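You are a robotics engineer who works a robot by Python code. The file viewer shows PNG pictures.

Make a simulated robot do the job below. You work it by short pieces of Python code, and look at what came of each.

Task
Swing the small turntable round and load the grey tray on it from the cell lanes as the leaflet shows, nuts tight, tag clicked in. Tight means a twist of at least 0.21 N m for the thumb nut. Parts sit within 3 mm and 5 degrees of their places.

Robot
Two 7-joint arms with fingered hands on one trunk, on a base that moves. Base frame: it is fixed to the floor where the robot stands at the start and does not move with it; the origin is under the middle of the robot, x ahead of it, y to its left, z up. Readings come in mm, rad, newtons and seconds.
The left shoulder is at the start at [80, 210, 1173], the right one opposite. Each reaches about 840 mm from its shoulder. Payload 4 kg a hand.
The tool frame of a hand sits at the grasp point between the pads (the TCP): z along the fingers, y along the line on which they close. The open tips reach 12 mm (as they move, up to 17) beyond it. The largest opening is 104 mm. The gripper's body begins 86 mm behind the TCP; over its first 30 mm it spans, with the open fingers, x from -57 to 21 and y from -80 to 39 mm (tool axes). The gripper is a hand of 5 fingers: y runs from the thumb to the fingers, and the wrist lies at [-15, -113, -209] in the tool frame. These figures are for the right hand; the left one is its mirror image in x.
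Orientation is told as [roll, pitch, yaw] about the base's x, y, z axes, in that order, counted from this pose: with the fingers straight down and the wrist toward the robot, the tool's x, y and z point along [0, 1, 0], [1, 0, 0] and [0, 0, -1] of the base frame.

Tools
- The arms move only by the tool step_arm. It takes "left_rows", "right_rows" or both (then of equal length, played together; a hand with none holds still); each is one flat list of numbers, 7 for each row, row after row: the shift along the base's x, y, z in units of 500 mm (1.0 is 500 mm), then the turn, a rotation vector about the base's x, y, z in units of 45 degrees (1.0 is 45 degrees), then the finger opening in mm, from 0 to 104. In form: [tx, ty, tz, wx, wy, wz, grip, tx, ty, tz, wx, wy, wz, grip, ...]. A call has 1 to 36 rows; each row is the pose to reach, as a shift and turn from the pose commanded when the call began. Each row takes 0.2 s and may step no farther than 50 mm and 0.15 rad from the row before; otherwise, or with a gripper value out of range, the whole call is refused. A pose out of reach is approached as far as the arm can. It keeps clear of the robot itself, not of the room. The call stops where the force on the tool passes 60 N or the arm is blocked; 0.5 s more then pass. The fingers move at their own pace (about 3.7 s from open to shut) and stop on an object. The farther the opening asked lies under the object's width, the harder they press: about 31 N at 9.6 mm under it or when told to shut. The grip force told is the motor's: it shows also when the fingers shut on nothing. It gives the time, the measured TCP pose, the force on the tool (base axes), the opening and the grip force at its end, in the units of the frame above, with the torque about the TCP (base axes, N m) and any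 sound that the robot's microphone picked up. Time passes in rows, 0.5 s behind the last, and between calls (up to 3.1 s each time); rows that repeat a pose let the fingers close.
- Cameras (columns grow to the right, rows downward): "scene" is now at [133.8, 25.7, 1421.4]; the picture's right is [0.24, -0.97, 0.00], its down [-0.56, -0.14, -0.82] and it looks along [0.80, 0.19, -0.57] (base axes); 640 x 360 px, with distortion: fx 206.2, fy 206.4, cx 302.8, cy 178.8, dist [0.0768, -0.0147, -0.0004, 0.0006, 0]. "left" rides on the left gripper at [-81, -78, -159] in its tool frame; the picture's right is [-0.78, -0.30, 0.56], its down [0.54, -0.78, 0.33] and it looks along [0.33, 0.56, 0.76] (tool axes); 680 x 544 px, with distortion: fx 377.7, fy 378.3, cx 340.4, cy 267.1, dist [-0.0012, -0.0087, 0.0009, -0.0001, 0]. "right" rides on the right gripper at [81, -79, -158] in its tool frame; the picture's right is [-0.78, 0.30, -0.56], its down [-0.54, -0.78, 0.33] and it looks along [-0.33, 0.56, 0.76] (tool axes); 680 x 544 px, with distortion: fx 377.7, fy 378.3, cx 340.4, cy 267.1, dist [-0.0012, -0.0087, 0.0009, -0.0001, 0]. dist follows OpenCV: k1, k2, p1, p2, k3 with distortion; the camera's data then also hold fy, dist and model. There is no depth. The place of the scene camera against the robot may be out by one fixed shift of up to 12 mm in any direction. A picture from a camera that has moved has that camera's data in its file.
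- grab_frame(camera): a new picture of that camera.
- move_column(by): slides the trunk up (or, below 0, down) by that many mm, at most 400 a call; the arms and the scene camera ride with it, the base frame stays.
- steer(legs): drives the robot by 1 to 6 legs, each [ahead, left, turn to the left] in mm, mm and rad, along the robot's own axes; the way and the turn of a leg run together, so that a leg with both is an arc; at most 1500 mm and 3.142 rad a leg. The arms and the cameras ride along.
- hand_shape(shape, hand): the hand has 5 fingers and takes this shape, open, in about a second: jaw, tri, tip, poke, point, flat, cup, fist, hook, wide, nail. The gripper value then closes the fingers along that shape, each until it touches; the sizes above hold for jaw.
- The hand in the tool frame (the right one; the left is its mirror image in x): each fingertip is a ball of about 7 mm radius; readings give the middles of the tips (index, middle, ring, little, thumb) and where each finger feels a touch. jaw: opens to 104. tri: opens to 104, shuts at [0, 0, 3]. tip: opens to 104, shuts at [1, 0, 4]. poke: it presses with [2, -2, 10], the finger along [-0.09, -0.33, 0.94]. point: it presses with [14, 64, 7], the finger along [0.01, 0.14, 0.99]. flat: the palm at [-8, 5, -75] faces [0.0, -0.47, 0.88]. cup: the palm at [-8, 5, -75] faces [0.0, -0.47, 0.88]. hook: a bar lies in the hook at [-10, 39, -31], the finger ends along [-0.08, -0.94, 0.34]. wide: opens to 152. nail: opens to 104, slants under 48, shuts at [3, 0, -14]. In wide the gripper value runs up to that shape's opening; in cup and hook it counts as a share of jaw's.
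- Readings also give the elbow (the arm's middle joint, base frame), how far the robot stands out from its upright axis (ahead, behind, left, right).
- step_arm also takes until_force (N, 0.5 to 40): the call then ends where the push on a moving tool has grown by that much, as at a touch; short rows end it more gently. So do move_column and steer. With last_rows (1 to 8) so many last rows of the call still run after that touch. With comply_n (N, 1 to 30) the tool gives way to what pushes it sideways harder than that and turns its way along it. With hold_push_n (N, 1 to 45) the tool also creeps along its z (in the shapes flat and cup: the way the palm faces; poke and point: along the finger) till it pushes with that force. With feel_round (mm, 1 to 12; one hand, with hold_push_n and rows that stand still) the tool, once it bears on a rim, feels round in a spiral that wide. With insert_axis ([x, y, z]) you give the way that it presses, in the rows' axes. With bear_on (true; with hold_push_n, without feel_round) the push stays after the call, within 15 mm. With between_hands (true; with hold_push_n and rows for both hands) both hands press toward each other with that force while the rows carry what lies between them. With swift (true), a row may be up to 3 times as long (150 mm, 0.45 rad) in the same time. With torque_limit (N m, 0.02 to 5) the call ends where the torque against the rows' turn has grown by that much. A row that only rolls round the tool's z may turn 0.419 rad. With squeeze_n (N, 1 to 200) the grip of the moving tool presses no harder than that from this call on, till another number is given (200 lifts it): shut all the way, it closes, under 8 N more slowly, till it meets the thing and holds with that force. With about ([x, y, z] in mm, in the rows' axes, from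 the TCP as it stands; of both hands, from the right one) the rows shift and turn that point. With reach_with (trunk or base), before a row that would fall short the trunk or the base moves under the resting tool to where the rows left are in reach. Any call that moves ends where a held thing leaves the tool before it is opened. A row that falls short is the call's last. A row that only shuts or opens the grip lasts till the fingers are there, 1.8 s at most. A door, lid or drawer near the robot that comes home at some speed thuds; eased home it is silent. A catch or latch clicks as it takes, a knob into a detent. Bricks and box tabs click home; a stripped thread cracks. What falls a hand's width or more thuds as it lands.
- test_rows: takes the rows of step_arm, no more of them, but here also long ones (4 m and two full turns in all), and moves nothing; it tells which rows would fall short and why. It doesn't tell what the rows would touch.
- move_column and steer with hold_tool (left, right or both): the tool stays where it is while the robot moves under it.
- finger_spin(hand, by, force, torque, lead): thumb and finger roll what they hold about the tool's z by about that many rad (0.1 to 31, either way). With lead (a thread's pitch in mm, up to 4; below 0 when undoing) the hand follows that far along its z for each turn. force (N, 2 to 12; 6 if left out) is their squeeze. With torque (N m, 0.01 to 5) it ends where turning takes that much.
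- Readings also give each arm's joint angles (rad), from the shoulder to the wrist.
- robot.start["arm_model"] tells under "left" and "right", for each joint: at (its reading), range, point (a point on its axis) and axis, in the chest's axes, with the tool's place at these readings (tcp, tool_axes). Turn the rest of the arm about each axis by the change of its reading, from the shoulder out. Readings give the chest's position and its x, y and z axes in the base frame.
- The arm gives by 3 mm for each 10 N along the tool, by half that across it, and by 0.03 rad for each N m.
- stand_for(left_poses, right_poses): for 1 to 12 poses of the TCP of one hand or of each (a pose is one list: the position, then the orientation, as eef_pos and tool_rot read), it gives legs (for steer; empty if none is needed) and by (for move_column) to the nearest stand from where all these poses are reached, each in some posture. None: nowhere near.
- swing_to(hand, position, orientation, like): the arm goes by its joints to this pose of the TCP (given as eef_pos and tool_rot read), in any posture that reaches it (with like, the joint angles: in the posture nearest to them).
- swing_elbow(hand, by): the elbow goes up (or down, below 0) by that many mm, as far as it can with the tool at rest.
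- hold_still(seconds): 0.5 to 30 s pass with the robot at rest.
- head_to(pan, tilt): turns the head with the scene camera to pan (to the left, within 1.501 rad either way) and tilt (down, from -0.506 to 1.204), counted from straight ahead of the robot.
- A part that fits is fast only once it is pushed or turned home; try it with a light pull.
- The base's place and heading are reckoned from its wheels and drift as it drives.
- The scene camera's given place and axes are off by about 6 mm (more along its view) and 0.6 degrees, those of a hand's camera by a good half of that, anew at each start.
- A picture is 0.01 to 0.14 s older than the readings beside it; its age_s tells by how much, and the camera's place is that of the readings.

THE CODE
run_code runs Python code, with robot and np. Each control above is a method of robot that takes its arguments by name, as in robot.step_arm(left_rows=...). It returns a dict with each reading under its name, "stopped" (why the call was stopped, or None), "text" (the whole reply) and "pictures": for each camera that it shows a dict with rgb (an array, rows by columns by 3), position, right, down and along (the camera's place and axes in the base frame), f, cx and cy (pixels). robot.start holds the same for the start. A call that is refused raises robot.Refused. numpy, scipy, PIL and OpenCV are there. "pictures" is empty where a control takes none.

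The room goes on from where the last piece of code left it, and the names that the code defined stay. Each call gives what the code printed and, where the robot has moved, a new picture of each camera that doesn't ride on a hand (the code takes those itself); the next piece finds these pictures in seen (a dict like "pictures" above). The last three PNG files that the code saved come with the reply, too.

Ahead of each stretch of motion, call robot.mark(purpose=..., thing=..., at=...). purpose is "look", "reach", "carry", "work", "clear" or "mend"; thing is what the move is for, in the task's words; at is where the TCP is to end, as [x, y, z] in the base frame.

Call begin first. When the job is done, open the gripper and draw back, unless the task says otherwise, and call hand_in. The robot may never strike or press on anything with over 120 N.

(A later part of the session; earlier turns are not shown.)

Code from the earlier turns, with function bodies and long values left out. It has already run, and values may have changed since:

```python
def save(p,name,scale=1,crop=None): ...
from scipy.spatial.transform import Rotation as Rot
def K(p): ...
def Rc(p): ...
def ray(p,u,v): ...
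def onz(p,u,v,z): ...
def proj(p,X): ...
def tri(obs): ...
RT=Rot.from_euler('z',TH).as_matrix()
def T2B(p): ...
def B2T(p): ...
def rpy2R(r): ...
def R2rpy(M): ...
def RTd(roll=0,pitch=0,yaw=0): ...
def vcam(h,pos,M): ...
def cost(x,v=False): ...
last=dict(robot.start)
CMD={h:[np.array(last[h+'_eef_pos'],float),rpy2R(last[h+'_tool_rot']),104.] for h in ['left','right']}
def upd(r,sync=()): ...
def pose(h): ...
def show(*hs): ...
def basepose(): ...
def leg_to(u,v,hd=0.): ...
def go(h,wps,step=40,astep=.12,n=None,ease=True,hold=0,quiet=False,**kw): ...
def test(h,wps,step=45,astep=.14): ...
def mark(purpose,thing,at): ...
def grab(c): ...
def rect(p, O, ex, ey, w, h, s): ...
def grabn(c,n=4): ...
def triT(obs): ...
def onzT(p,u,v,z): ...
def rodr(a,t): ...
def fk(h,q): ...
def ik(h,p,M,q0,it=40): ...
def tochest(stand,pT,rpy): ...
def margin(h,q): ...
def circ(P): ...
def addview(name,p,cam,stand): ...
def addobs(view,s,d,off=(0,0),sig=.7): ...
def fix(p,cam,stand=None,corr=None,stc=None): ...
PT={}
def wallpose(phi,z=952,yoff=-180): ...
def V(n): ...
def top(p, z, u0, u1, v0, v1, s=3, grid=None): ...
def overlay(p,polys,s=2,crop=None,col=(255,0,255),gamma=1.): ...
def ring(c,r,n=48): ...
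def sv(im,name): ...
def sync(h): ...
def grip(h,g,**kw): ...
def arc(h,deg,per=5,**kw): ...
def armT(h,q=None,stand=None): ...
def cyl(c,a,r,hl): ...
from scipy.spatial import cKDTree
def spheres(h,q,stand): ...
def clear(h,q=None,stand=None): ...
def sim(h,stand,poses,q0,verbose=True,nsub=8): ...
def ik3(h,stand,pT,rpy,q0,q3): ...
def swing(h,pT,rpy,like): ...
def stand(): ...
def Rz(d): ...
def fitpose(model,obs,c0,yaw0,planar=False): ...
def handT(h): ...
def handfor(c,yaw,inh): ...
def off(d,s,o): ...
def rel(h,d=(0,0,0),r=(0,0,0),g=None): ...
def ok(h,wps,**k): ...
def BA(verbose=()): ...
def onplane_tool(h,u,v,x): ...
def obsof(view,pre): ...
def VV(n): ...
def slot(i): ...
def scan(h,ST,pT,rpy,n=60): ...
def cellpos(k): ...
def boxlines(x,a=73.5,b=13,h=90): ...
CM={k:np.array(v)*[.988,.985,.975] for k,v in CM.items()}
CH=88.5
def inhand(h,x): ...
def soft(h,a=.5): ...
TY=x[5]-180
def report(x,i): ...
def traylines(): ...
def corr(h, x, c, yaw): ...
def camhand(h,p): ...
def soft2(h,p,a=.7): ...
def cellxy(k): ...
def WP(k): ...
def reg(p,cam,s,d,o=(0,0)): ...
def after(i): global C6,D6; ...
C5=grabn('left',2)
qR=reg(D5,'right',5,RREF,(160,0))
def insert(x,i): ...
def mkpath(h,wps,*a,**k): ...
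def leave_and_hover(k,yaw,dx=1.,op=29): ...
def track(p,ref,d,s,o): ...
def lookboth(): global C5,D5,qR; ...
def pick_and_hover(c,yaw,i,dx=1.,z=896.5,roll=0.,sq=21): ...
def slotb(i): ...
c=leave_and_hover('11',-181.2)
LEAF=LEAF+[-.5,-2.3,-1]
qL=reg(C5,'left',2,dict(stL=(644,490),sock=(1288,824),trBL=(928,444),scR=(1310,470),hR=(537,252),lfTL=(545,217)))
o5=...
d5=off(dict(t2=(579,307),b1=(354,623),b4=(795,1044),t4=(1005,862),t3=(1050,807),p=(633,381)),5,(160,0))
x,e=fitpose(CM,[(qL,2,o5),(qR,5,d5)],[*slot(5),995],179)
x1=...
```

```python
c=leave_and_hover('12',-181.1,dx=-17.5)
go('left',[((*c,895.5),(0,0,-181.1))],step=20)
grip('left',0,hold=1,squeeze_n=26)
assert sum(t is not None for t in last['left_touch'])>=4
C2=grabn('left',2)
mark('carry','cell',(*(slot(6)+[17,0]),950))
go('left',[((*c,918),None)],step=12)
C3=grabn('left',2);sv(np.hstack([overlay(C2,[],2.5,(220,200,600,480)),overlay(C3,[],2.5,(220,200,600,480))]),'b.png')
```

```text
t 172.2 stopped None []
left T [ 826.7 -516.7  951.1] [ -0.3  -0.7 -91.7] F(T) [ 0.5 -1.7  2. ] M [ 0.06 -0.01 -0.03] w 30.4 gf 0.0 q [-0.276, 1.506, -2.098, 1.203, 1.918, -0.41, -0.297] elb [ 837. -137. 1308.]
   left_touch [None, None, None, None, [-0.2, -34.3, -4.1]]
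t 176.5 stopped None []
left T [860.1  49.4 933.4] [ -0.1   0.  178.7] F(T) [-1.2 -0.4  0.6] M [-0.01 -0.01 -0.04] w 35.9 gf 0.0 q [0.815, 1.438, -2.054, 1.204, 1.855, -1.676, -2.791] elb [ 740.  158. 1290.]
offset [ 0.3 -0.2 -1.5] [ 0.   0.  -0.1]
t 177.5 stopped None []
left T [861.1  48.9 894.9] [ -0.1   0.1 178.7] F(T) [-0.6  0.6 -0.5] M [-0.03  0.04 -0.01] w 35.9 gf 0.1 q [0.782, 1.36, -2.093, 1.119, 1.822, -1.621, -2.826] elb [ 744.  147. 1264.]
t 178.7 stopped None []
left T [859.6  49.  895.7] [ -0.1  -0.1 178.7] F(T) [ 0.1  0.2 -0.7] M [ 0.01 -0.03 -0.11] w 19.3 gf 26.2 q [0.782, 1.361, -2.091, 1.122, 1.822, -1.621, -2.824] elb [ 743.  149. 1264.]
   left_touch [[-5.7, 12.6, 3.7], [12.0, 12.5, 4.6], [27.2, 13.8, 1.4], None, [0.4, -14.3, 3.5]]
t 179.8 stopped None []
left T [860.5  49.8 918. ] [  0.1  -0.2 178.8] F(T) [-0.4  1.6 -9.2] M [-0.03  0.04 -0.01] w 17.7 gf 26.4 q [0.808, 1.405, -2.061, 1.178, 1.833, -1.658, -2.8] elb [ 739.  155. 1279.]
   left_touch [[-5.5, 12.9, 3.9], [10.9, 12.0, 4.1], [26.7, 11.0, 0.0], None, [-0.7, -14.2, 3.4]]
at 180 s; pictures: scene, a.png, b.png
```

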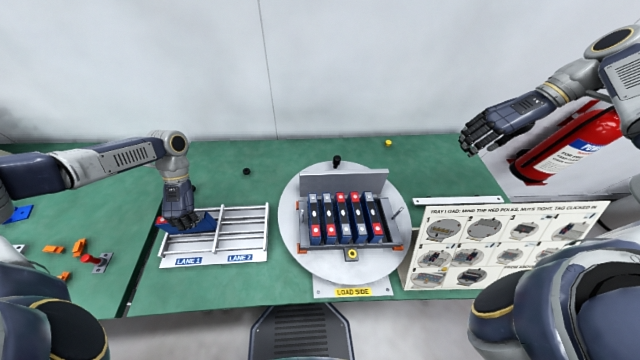

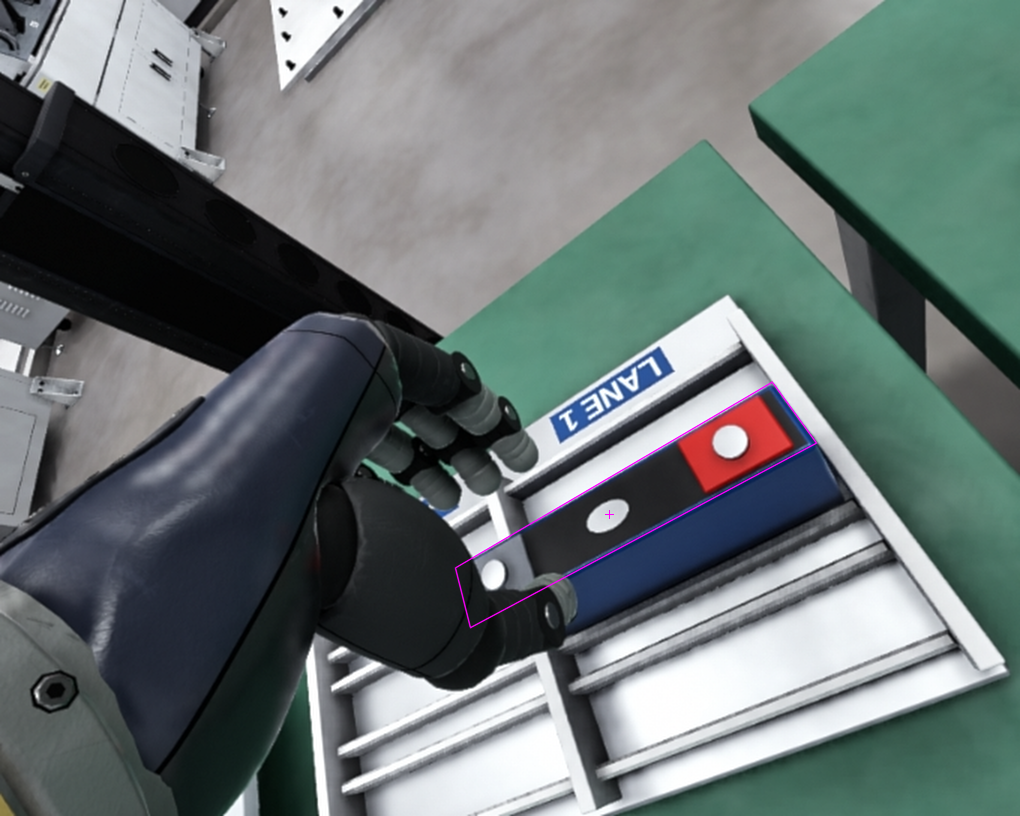

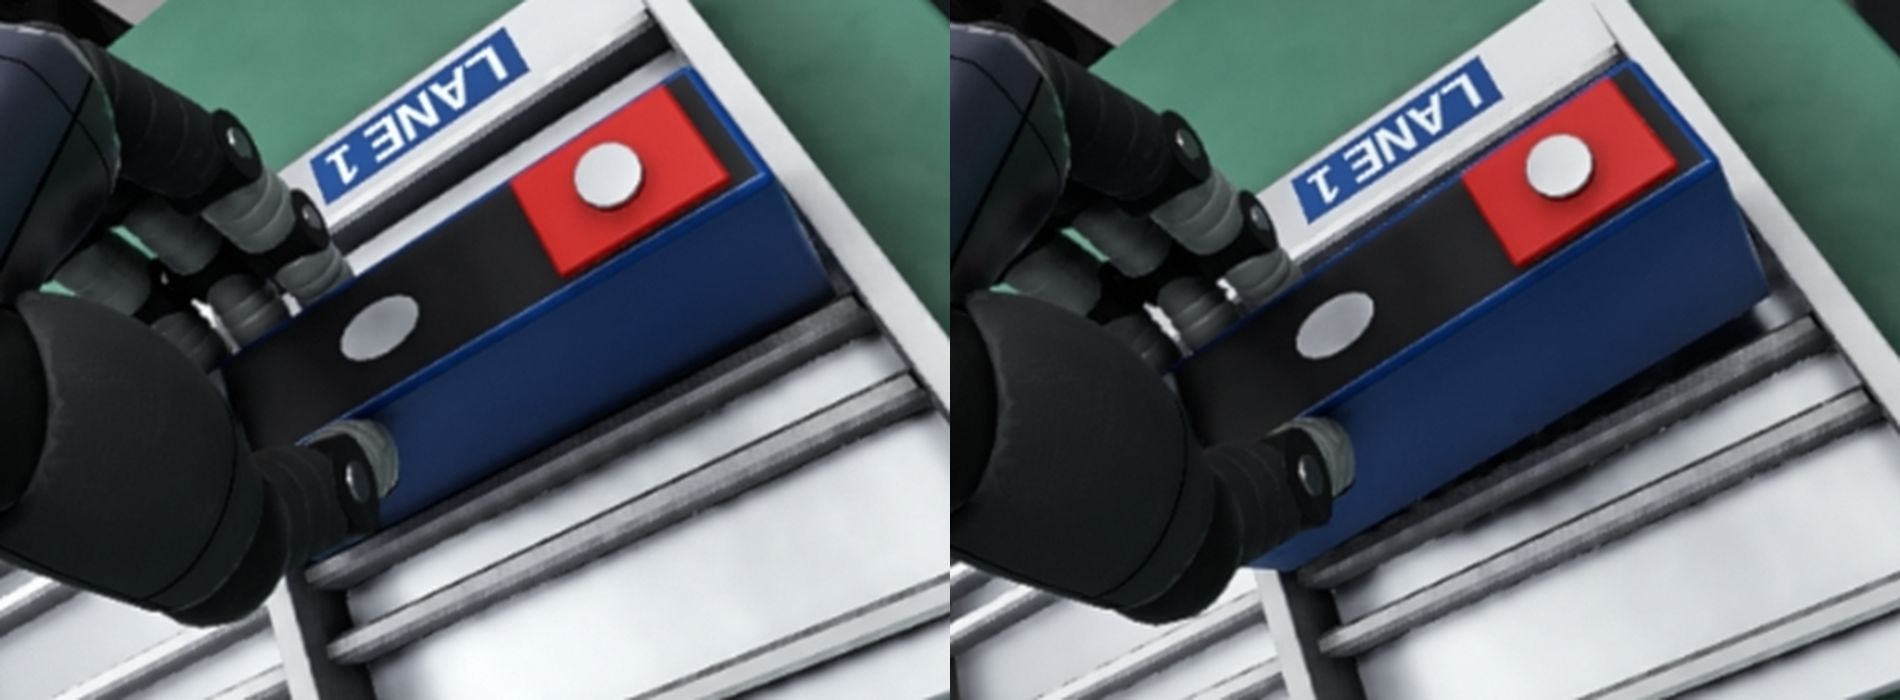

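```python
go('left',[((*c,985),None)],step=20)
C3=grabn('left',2);save(C3,'a.png',2);S8=grabn('scene',3);save(S8,'b.png',8,(120,170,240,270))
```

```text
t 181.9 stopped None []
left T [860.   46.8 984.7] [  0.2  -0.2 178.9] F(T) [-0.4  0.2 -8.1] M [-0.09  0.02  0.  ] w 17.7 gf 26.0 q [0.855, 1.543, -1.995, 1.3, 1.916, -1.749, -2.752] elb [ 732.  168. 1318.]
   left_touch [[-7.4, 12.8, 4.1], [10.4, 12.3, 3.5], [27.3, 12.3, -0.7], [42.4, 9.7, -9.2], [-1.0, -14.2, 2.5]]
at 182 s; pictures: scene, a.png, b.png
```

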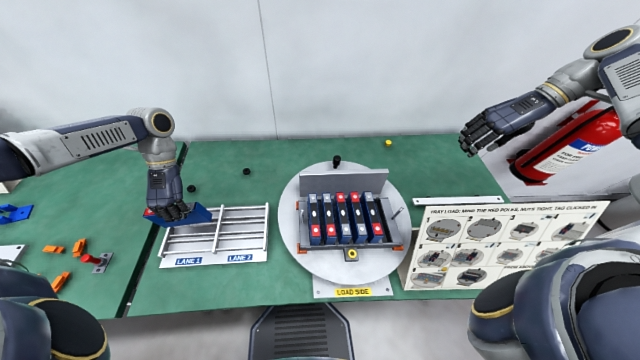

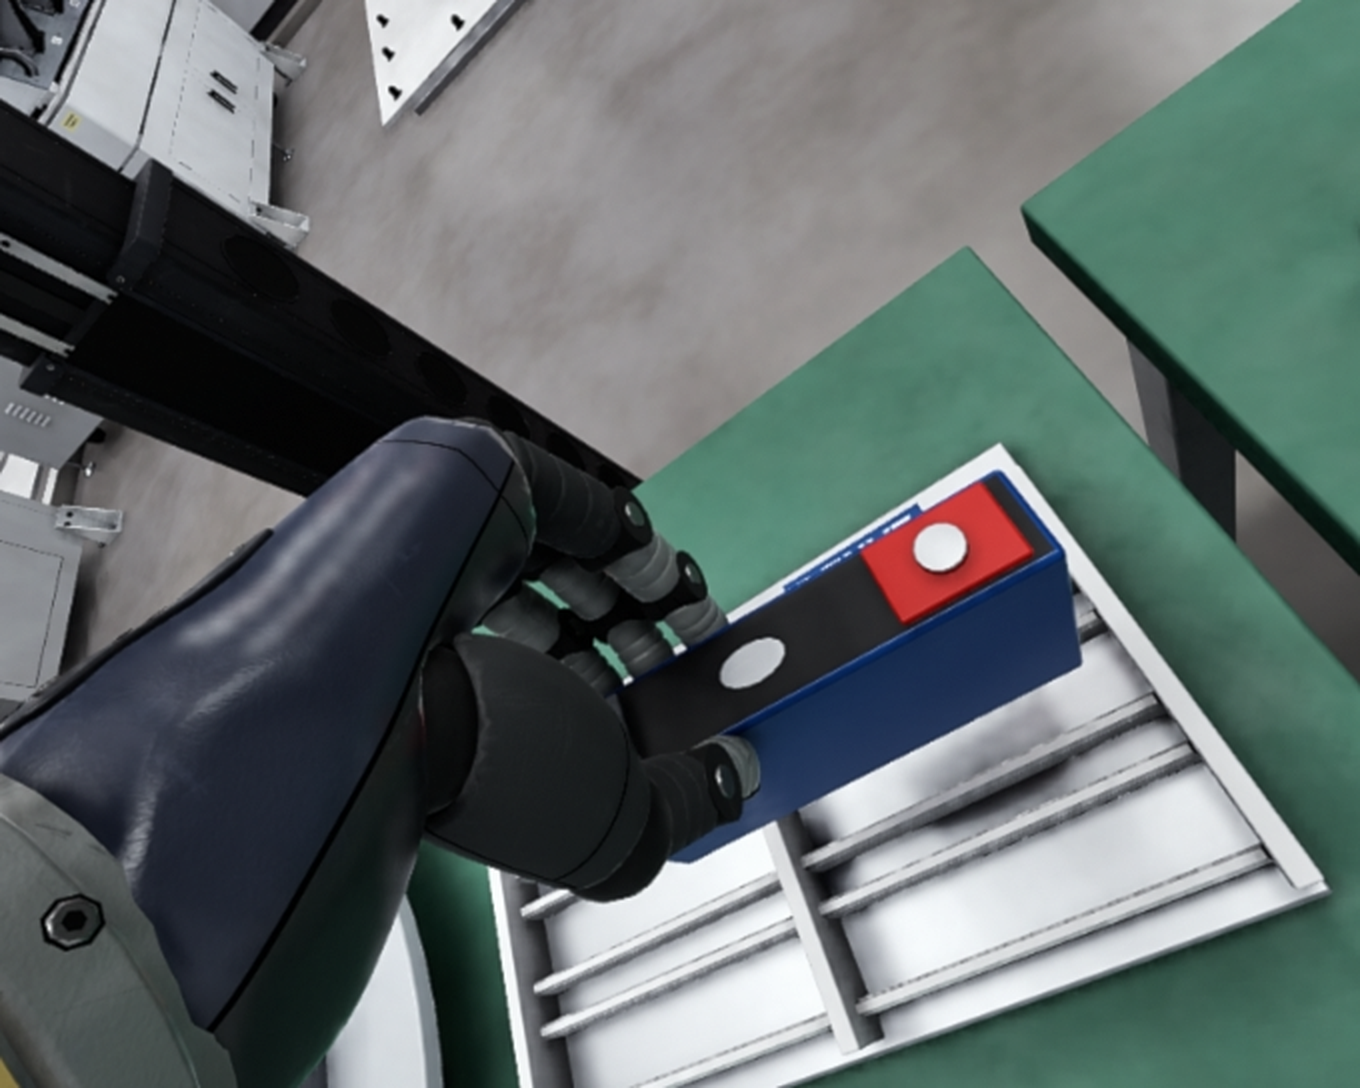

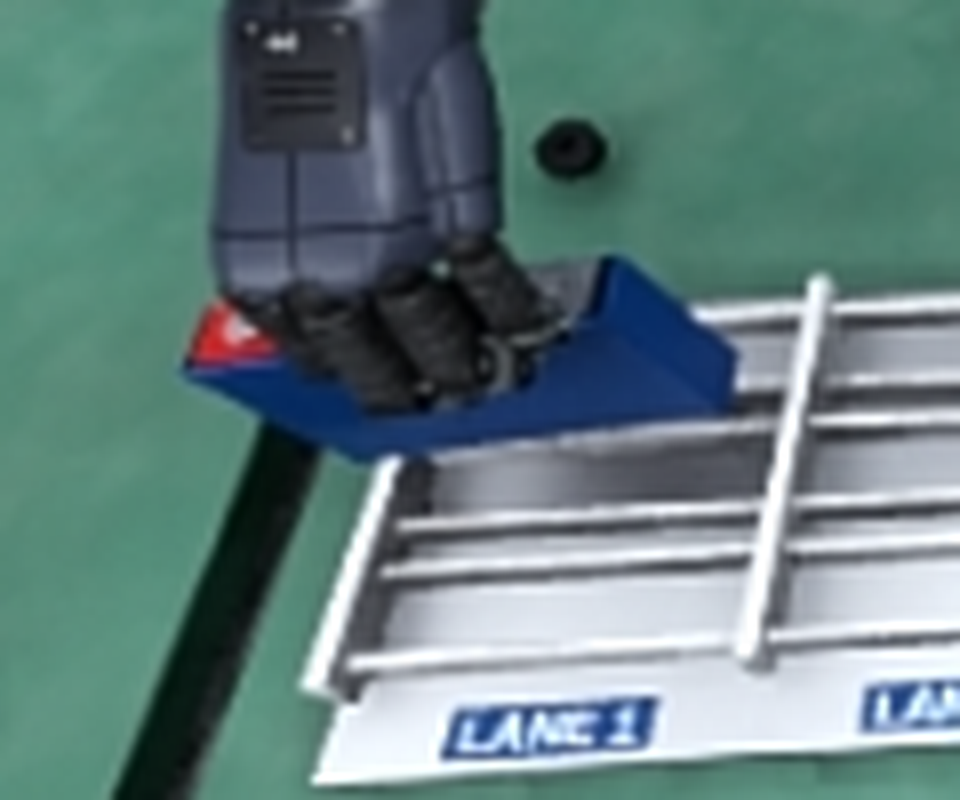

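```python
o3=dict(v=(752,663),p=(941,546),q1=(861,547),q2=(985,482),q3=(1034,553),q4=(904,622),t1=(1001,470),t2=(1064,551),b2=(1082,664),b3=(690,863))
s3=off(dict(t1=(181,371),b1=(358,464),b4=(730,412),b3=(739,353),t3=(618,255)),8,(120,170))
x,e=fitpose(CM,[(fix(C3,'left'),2,o3),(fix(S8,'scene'),8,s3)],[860,66,990],89);print(x,e)
hp,hM=camhand('left',C3);INH=(hM.T@(x[:3]-hp),hM.T@Rot.from_euler('xyz',x[3:],degrees=True).as_matrix());soft2('left',C3)
pT,MT=handfor((*slotb(6),910+CH),180+TY,INH);print(INH[0],pT,np.degrees(R2rpy(RT.T@MT)))
W=[((860,20,1020),(0,0,-175)),((850,-150,1090),(0,0,-125)),((pT[0],pT[1]+10,1088),MT),((pT[0],pT[1],1060),MT),(pT,MT)]
sim('left',stand(),W+[(pT-[0,0,42],MT)],last['left_joint angles'])
ok('left',W)
```

```text
[859.072  66.792 986.015  -0.787   7.479  90.847] 1.00457236182587
offset [-0.5 -1.7 -0.7] [-0.2  0.  -0. ]
[-19.135  -0.201  -2.288] [ 844.904 -559.998  993.843] [ -7.182  -1.049 -93.067]
[ 860   20 1020] [   0    0 -175] err 0.000 m 0.23 [ 0.84  1.59 -1.93  1.33  2.02 -1.78 -2.6 ] elb [ 734.  163. 1332.] wr [ 974.   15. 1229.] (563, 'hand')
[ 850 -150 1090] [   0    0 -125] err 0.000 m 0.48 [ 0.82  1.68 -1.75  1.63  2.34 -1.31 -1.54] elb [ 735.  158. 1357.] wr [ 927.  -66. 1299.] (409, 'hand')
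[ 845. -550. 1088.]  err 0.000 m 0.46 [-0.32  1.7  -1.92  1.03  2.31 -0.78 -0.51] elb [ 832. -150. 1365.] wr [ 892. -435. 1292.] (86, 'hand')
[ 845. -560. 1060.]  err 0.000 m 0.53 [-0.36  1.64 -1.94  0.97  2.29 -0.75 -0.54] elb [ 831. -163. 1346.] wr [ 892. -445. 1264.] (63, 'hand')
[ 845. -560.  994.]  err 0.000 m 0.59 [-0.39  1.49 -1.96  0.89  2.27 -0.68 -0.62] elb [ 829. -171. 1304.] wr [ 892. -445. 1197.] (44, 'hand')
[ 845. -560.  952.]  err 0.000 m 0.59 [-0.42  1.39 -1.95  0.81  2.27 -0.65 -0.7 ] elb [ 823. -178. 1274.] wr [ 892. -445. 1155.] (47, 'hand')
at 182 s; pictures: scene
```

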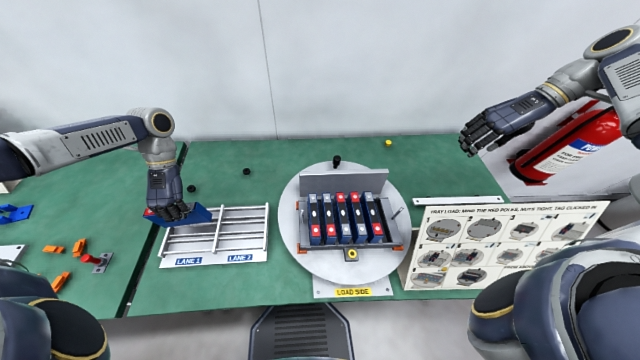

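```python
MT=RTd(-8.5,-1,-92.6);pT=pT+[0,0,1]
W=[((860,20,1020),(0,0,-175)),((850,-150,1090),(0,0,-125)),((pT[0],pT[1]+10,1090),MT),((pT[0],pT[1],1062),MT),(pT,MT)]
go('left',W,step=38,astep=.11);print(clear('left'));lookboth()
```

```text
t 187.4 stopped None []
left T [ 845.4 -561.7  994.6] [ -8.3  -0.7 -92.6] F(T) [ 0.2  0.  -8.3] M [-0.05 -0.17 -0.01] w 16.8 gf 26.2 q [-0.396, 1.511, -1.977, 0.888, 2.311, -0.684, -0.62] elb [ 826. -172. 1307.]
   left_touch [[-7.0, 13.3, 4.2], [9.8, 11.5, 4.0], [28.0, 12.2, 0.2], [41.8, 10.2, -8.7], [0.5, -14.2, 2.9]]
(43, 'hand')
['stL', 'nut1', 'nut2', 'scR', 'hL', 'bFL', 'tag']
reg right [ 0.3  0.   0.6 -1.8  1.2  0.3] 0.34
at 187 s; pictures: scene, a.png, b.png
```

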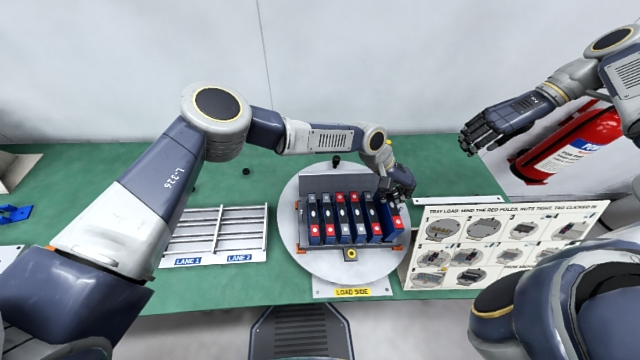

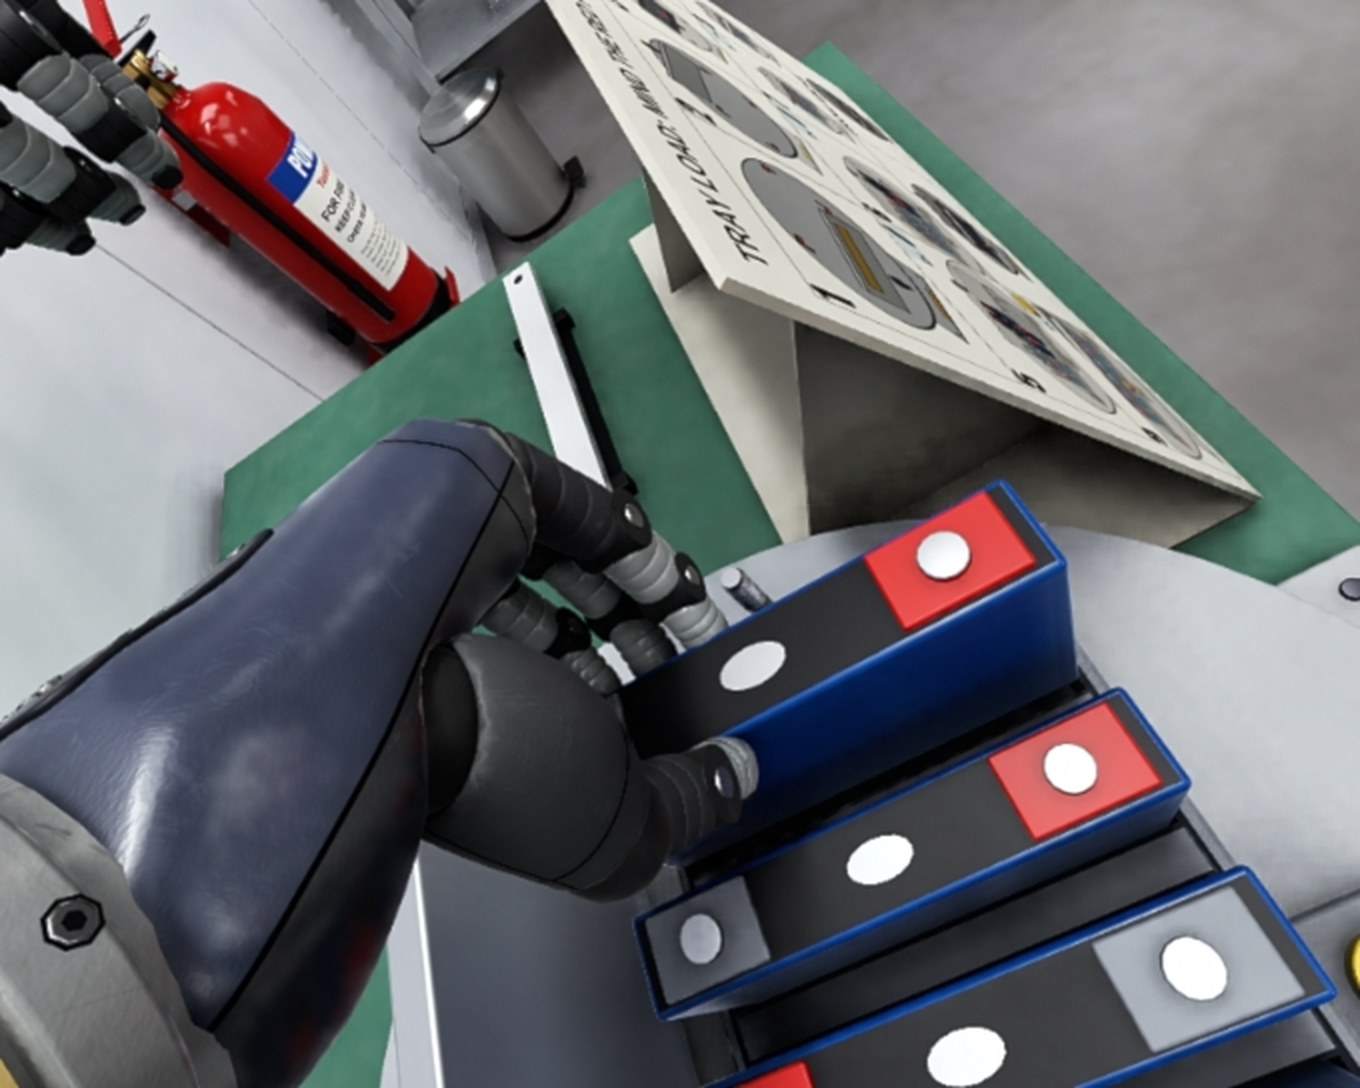

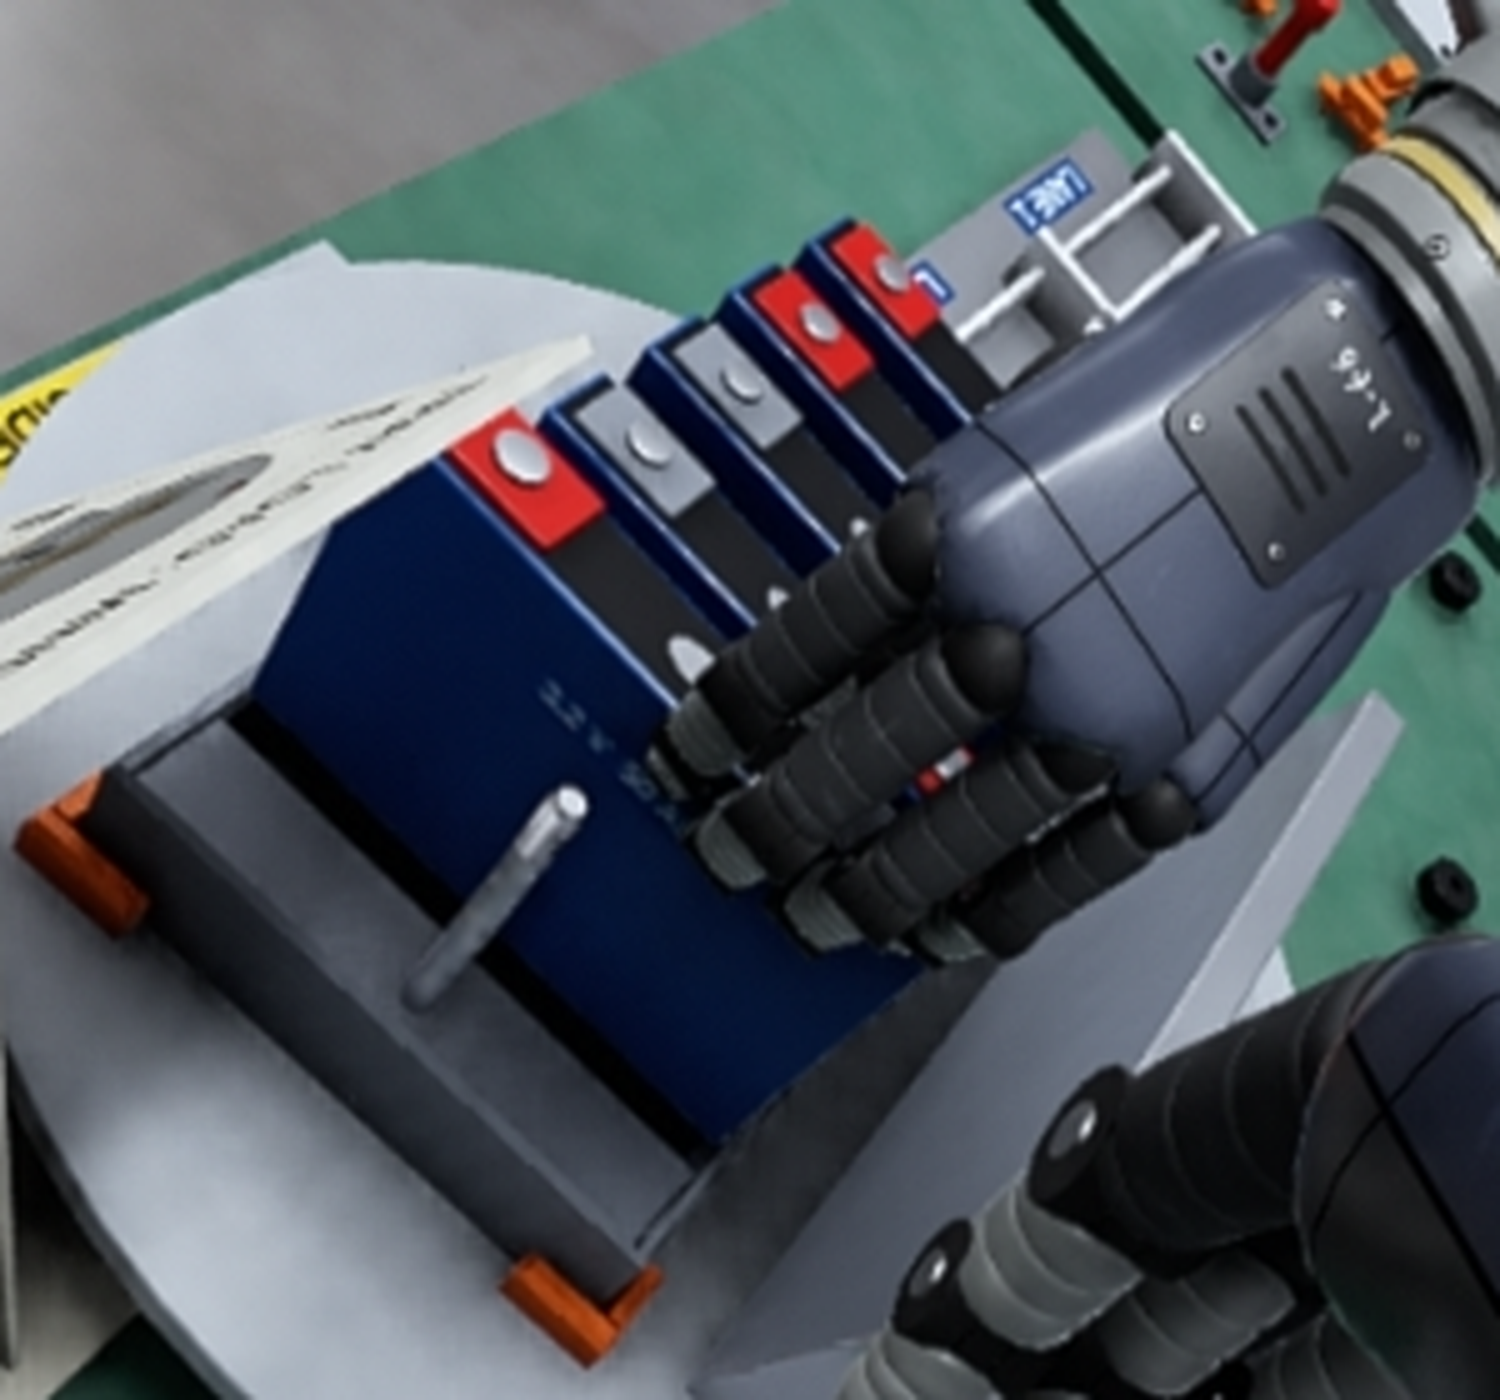

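```python
addview('E6',C5,'left',3);addobs('E6',2,dict(TstL=(732,578),hR=(518,279),lfTL=(726,280),lfBL=(1261,497)),sig=.5)
for i in(4,5):
    for k in 'vpg': PT[f'c{i}{k}']=Rz(180+TY)@CM[k]+[*(slot(i)+[-1.2,.2]),958.5]
qL=reg(C5,'left',2,dict(stL=(732,578),hR=(518,279),lfTL=(726,280),c5v=(880,859),c5p=(1072,767),c5g=(699,938),c4v=(966,1055),c4p=(1197,967)))
o5=dict(v=(752,665),p=(944,553),q1=(865,552),q2=(985,492),q3=(1036,563),q4=(909,629),t1=(1002,480),t2=(1066,561),b2=(1078,677))
d5=off(dict(b1=(246,694),b4=(715,1146),p=(524,455),q1=(549,548),q4=(607,506)),5,(160,0))
x,e=fitpose(CM,[(qL,2,o5),(qR,5,d5)],[*slot(6),995],179);print(e);report(x,6)
sv(overlay(qL,boxlines(x,72.6,12.8,CH)+traylines()[4:],3,(220,200,620,530)),'a.png');sv(overlay(qR,boxlines(x,72.6,12.8,CH)+traylines()[5:],4,(160,0,460,280)),'b.png')
```

```text
reg left [ 0.4 -0.4 -2.   0.7  3.3 -3.8] 1.25
1.4077368491927154
top-slot [-1.  -1.1] bottom-slot [-0.6  0. ] zb 911.0 ang [-0.7  0.2 -0.7]
at 187 s; pictures: a.png, b.png
```

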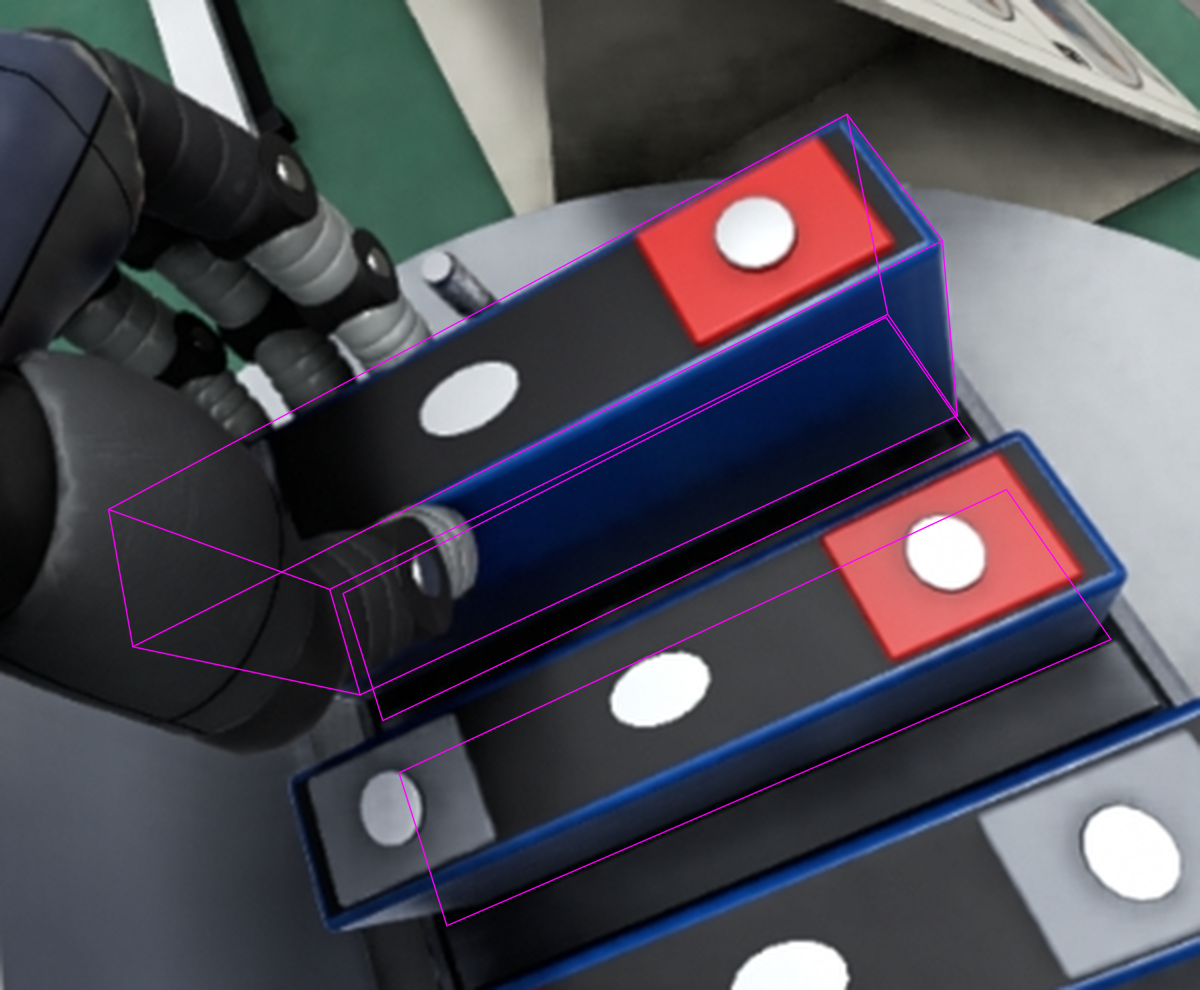

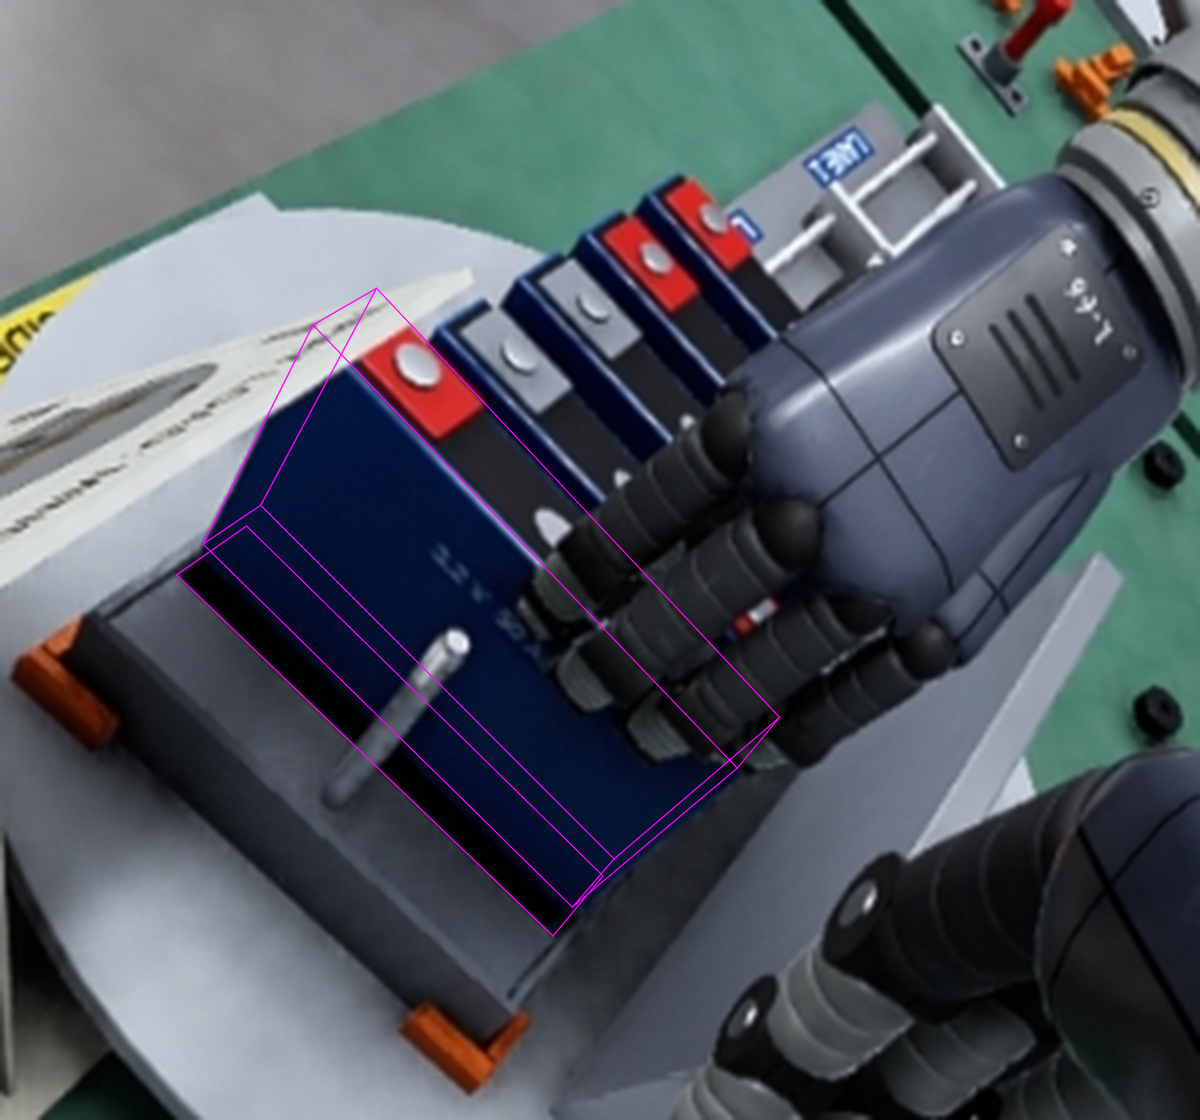

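```python
r=insert(x,6);after(6)
```

```text
t 190.6 stopped None []
left T [ 845.3 -561.3  951.1] [ -8.5  -1.9 -91.9] F(T) [-1.  -0.8  2.2] M [ 0.03 -0.25 -0.15] w 16.7 gf 25.9 q [-0.408, 1.398, -1.969, 0.82, 2.314, -0.63, -0.707] elb [ 822. -175. 1276.]
   left_touch [[-4.9, 12.9, 4.0], [11.3, 12.3, 4.1], [27.5, 11.4, 0.2], [43.3, 10.8, -9.1], [0.8, -14.5, 3.3]]
at 191 s; pictures: scene, a.png, b.png
```

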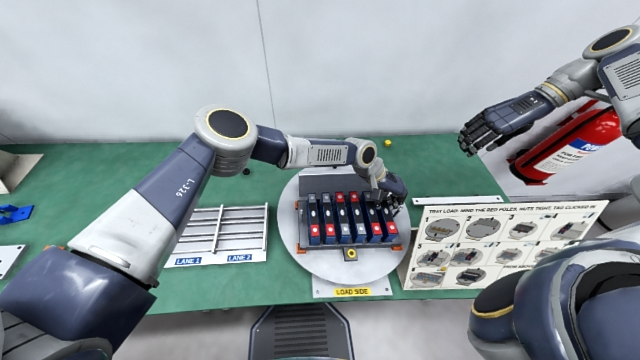

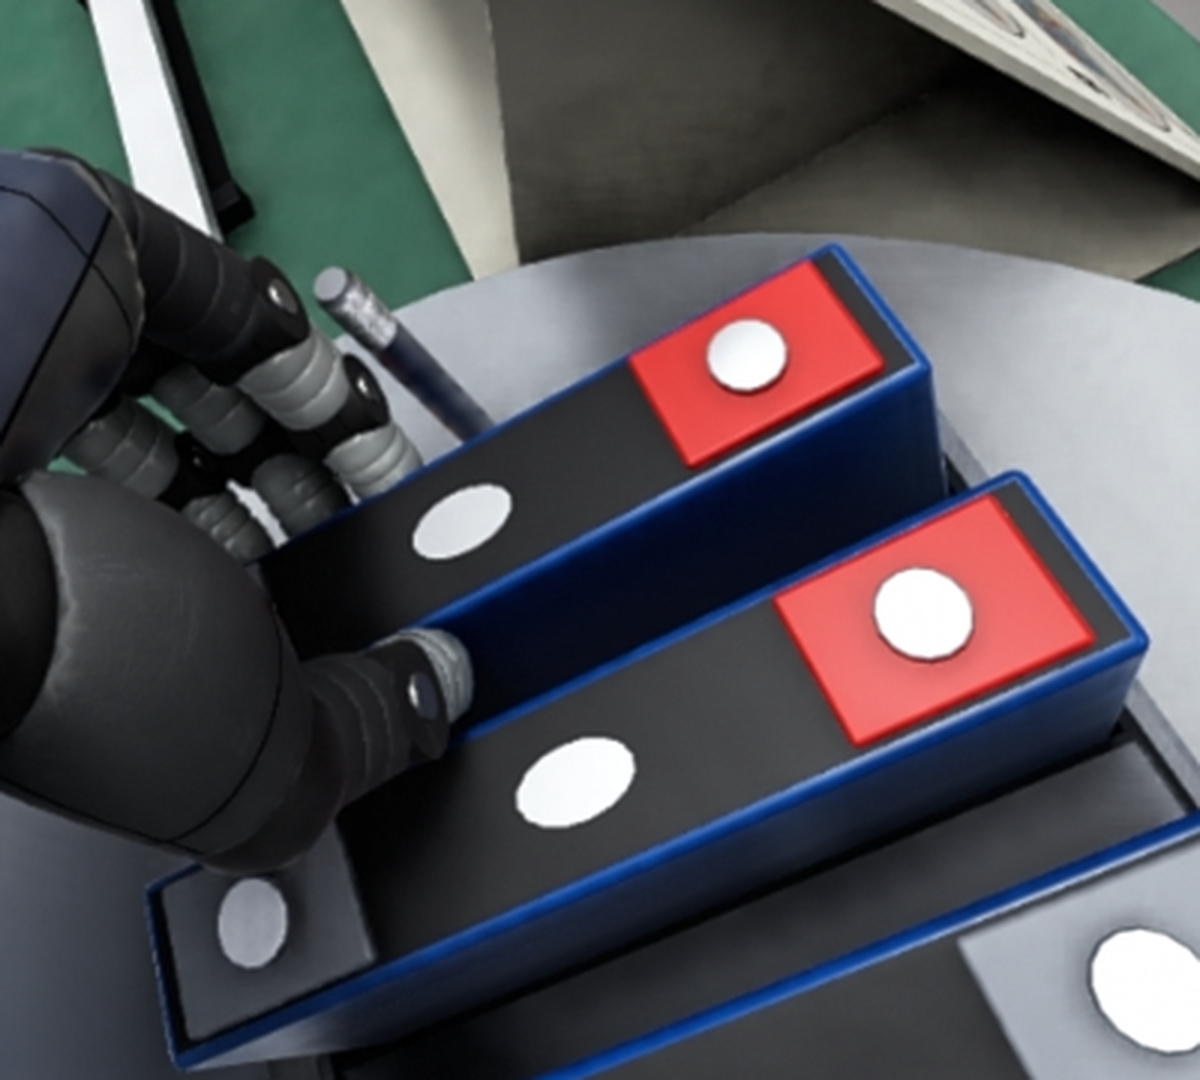

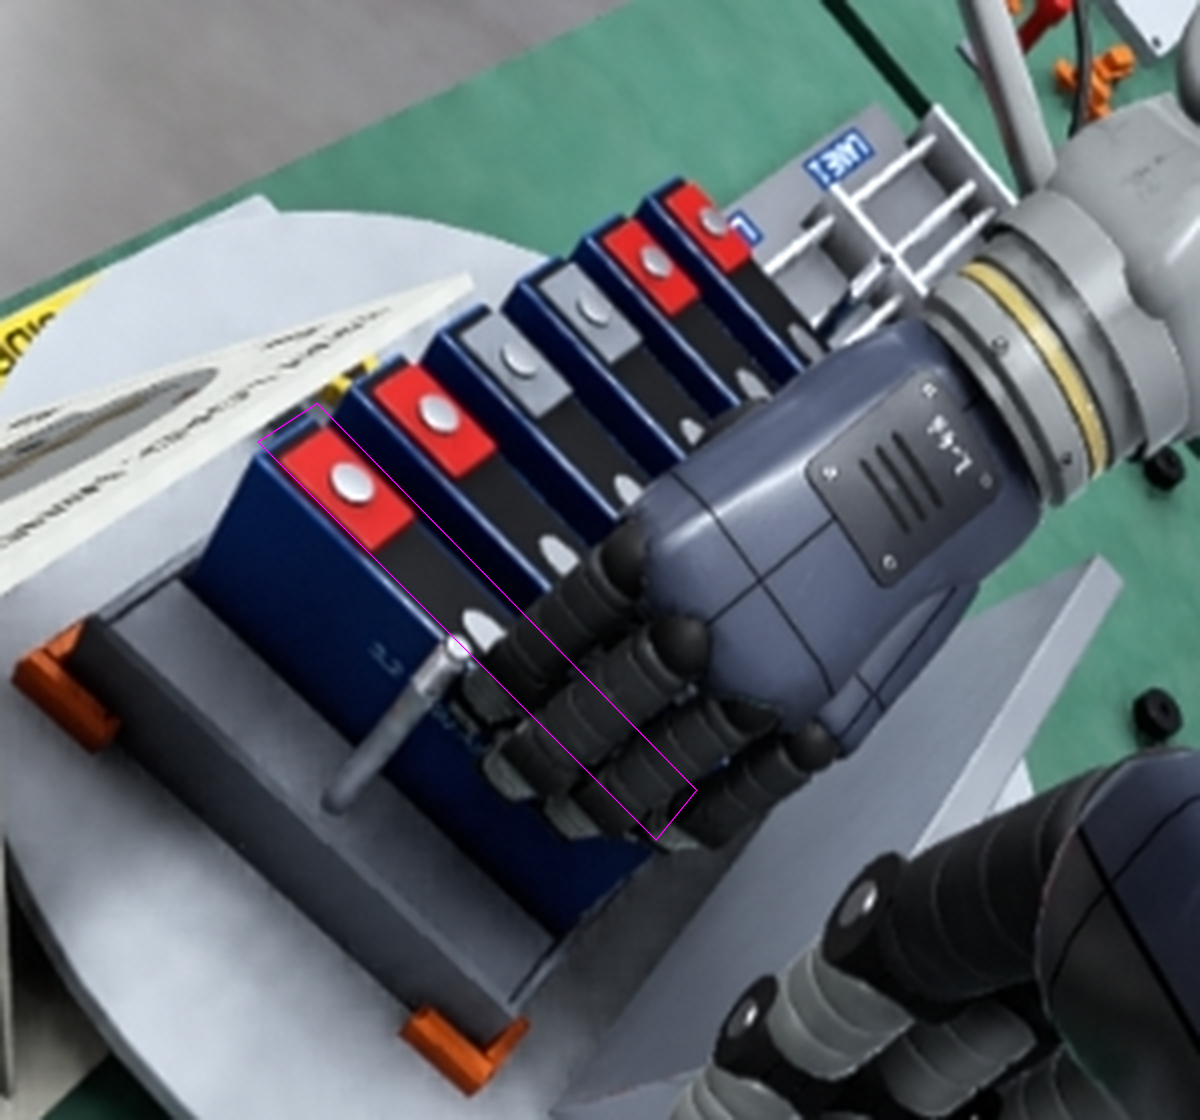

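```python
p=B2T(CMD['left'][0]);n2=PT['nut2']
W=[(p+[1,0,18],None,29),((p[0]+6,p[1]+2,1020),None,45),((930,-200,1030),(0,0,-50),70),((n2[0]-8,n2[1],900),(0,0,-15),90)]
ok('left',W+[((n2[0],n2[1],818),None)],astep=.14)
mark('clear','cell',W[1][0]);grip('left',29)
mark('reach','thumb nut',(n2[0],n2[1],818));go('left',W,astep=.14)
upd(robot.hand_shape(shape='tip',hand='left'));CMD['left'][2]=104;show('left');print(last['left_fingertips'])
N1=grabn('left',3);addview('N1',N1,'left',3);soft2('left',N1);sv(overlay(fix(N1,'left'),[[n2]],2,gamma=.7),'a.png')
B10=grabn('right',3);save(B10,'b.png',5,(160,0,460,280));S9=grabn('scene',3);sv(top(fix(S9,'scene'),957,700,945,-630,-260,3,20),'c.png')
```

```text
t 193.2 stopped None []
left T [ 845.5 -561.5  951.6] [ -8.7  -1.5 -92.1] F(T) [ 0.8 -1.1  0.9] M [0.03 0.01 0.  ] w 28.7 gf 0.1 q [-0.412, 1.4, -1.967, 0.817, 2.311, -0.639, -0.702] elb [ 823. -174. 1276.]
   left_touch [None, None, None, None, [-0.1, -30.8, -2.0]]
t 198.4 stopped None []
left T [1026.9  123.9  900.9] [  0.2   0.1 -14.7] F(T) [ 0.9 -0.3  0.7] M [0.05 0.02 0.03] w 90.7 gf 0.1 q [1.126, 1.325, -2.012, 1.101, 1.822, -0.45, -0.426] elb [ 658.  200. 1253.]
t 199.3 stopped None []
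left T [1026.9  124.1  900.9] [  0.3   0.1 -14.7] F(T) [ 0.1 -0.4  0.7] M [0.01 0.01 0.  ] w 93.1 gf 0.1 q [1.127, 1.325, -2.014, 1.101, 1.82, -0.449, -0.424] elb [ 658.  200. 1253.]
[[0.5, 58.4, 2.7], [8.9, -3.3, -43.3], [25.8, -8.0, -51.3], [37.0, -8.4, -56.6], [0.6, -59.4, 1.5]]
offset [0.5 0.7 0.2] [0.2 0.2 0.3]
at 202 s; pictures: scene, a.png, b.png, c.png
```

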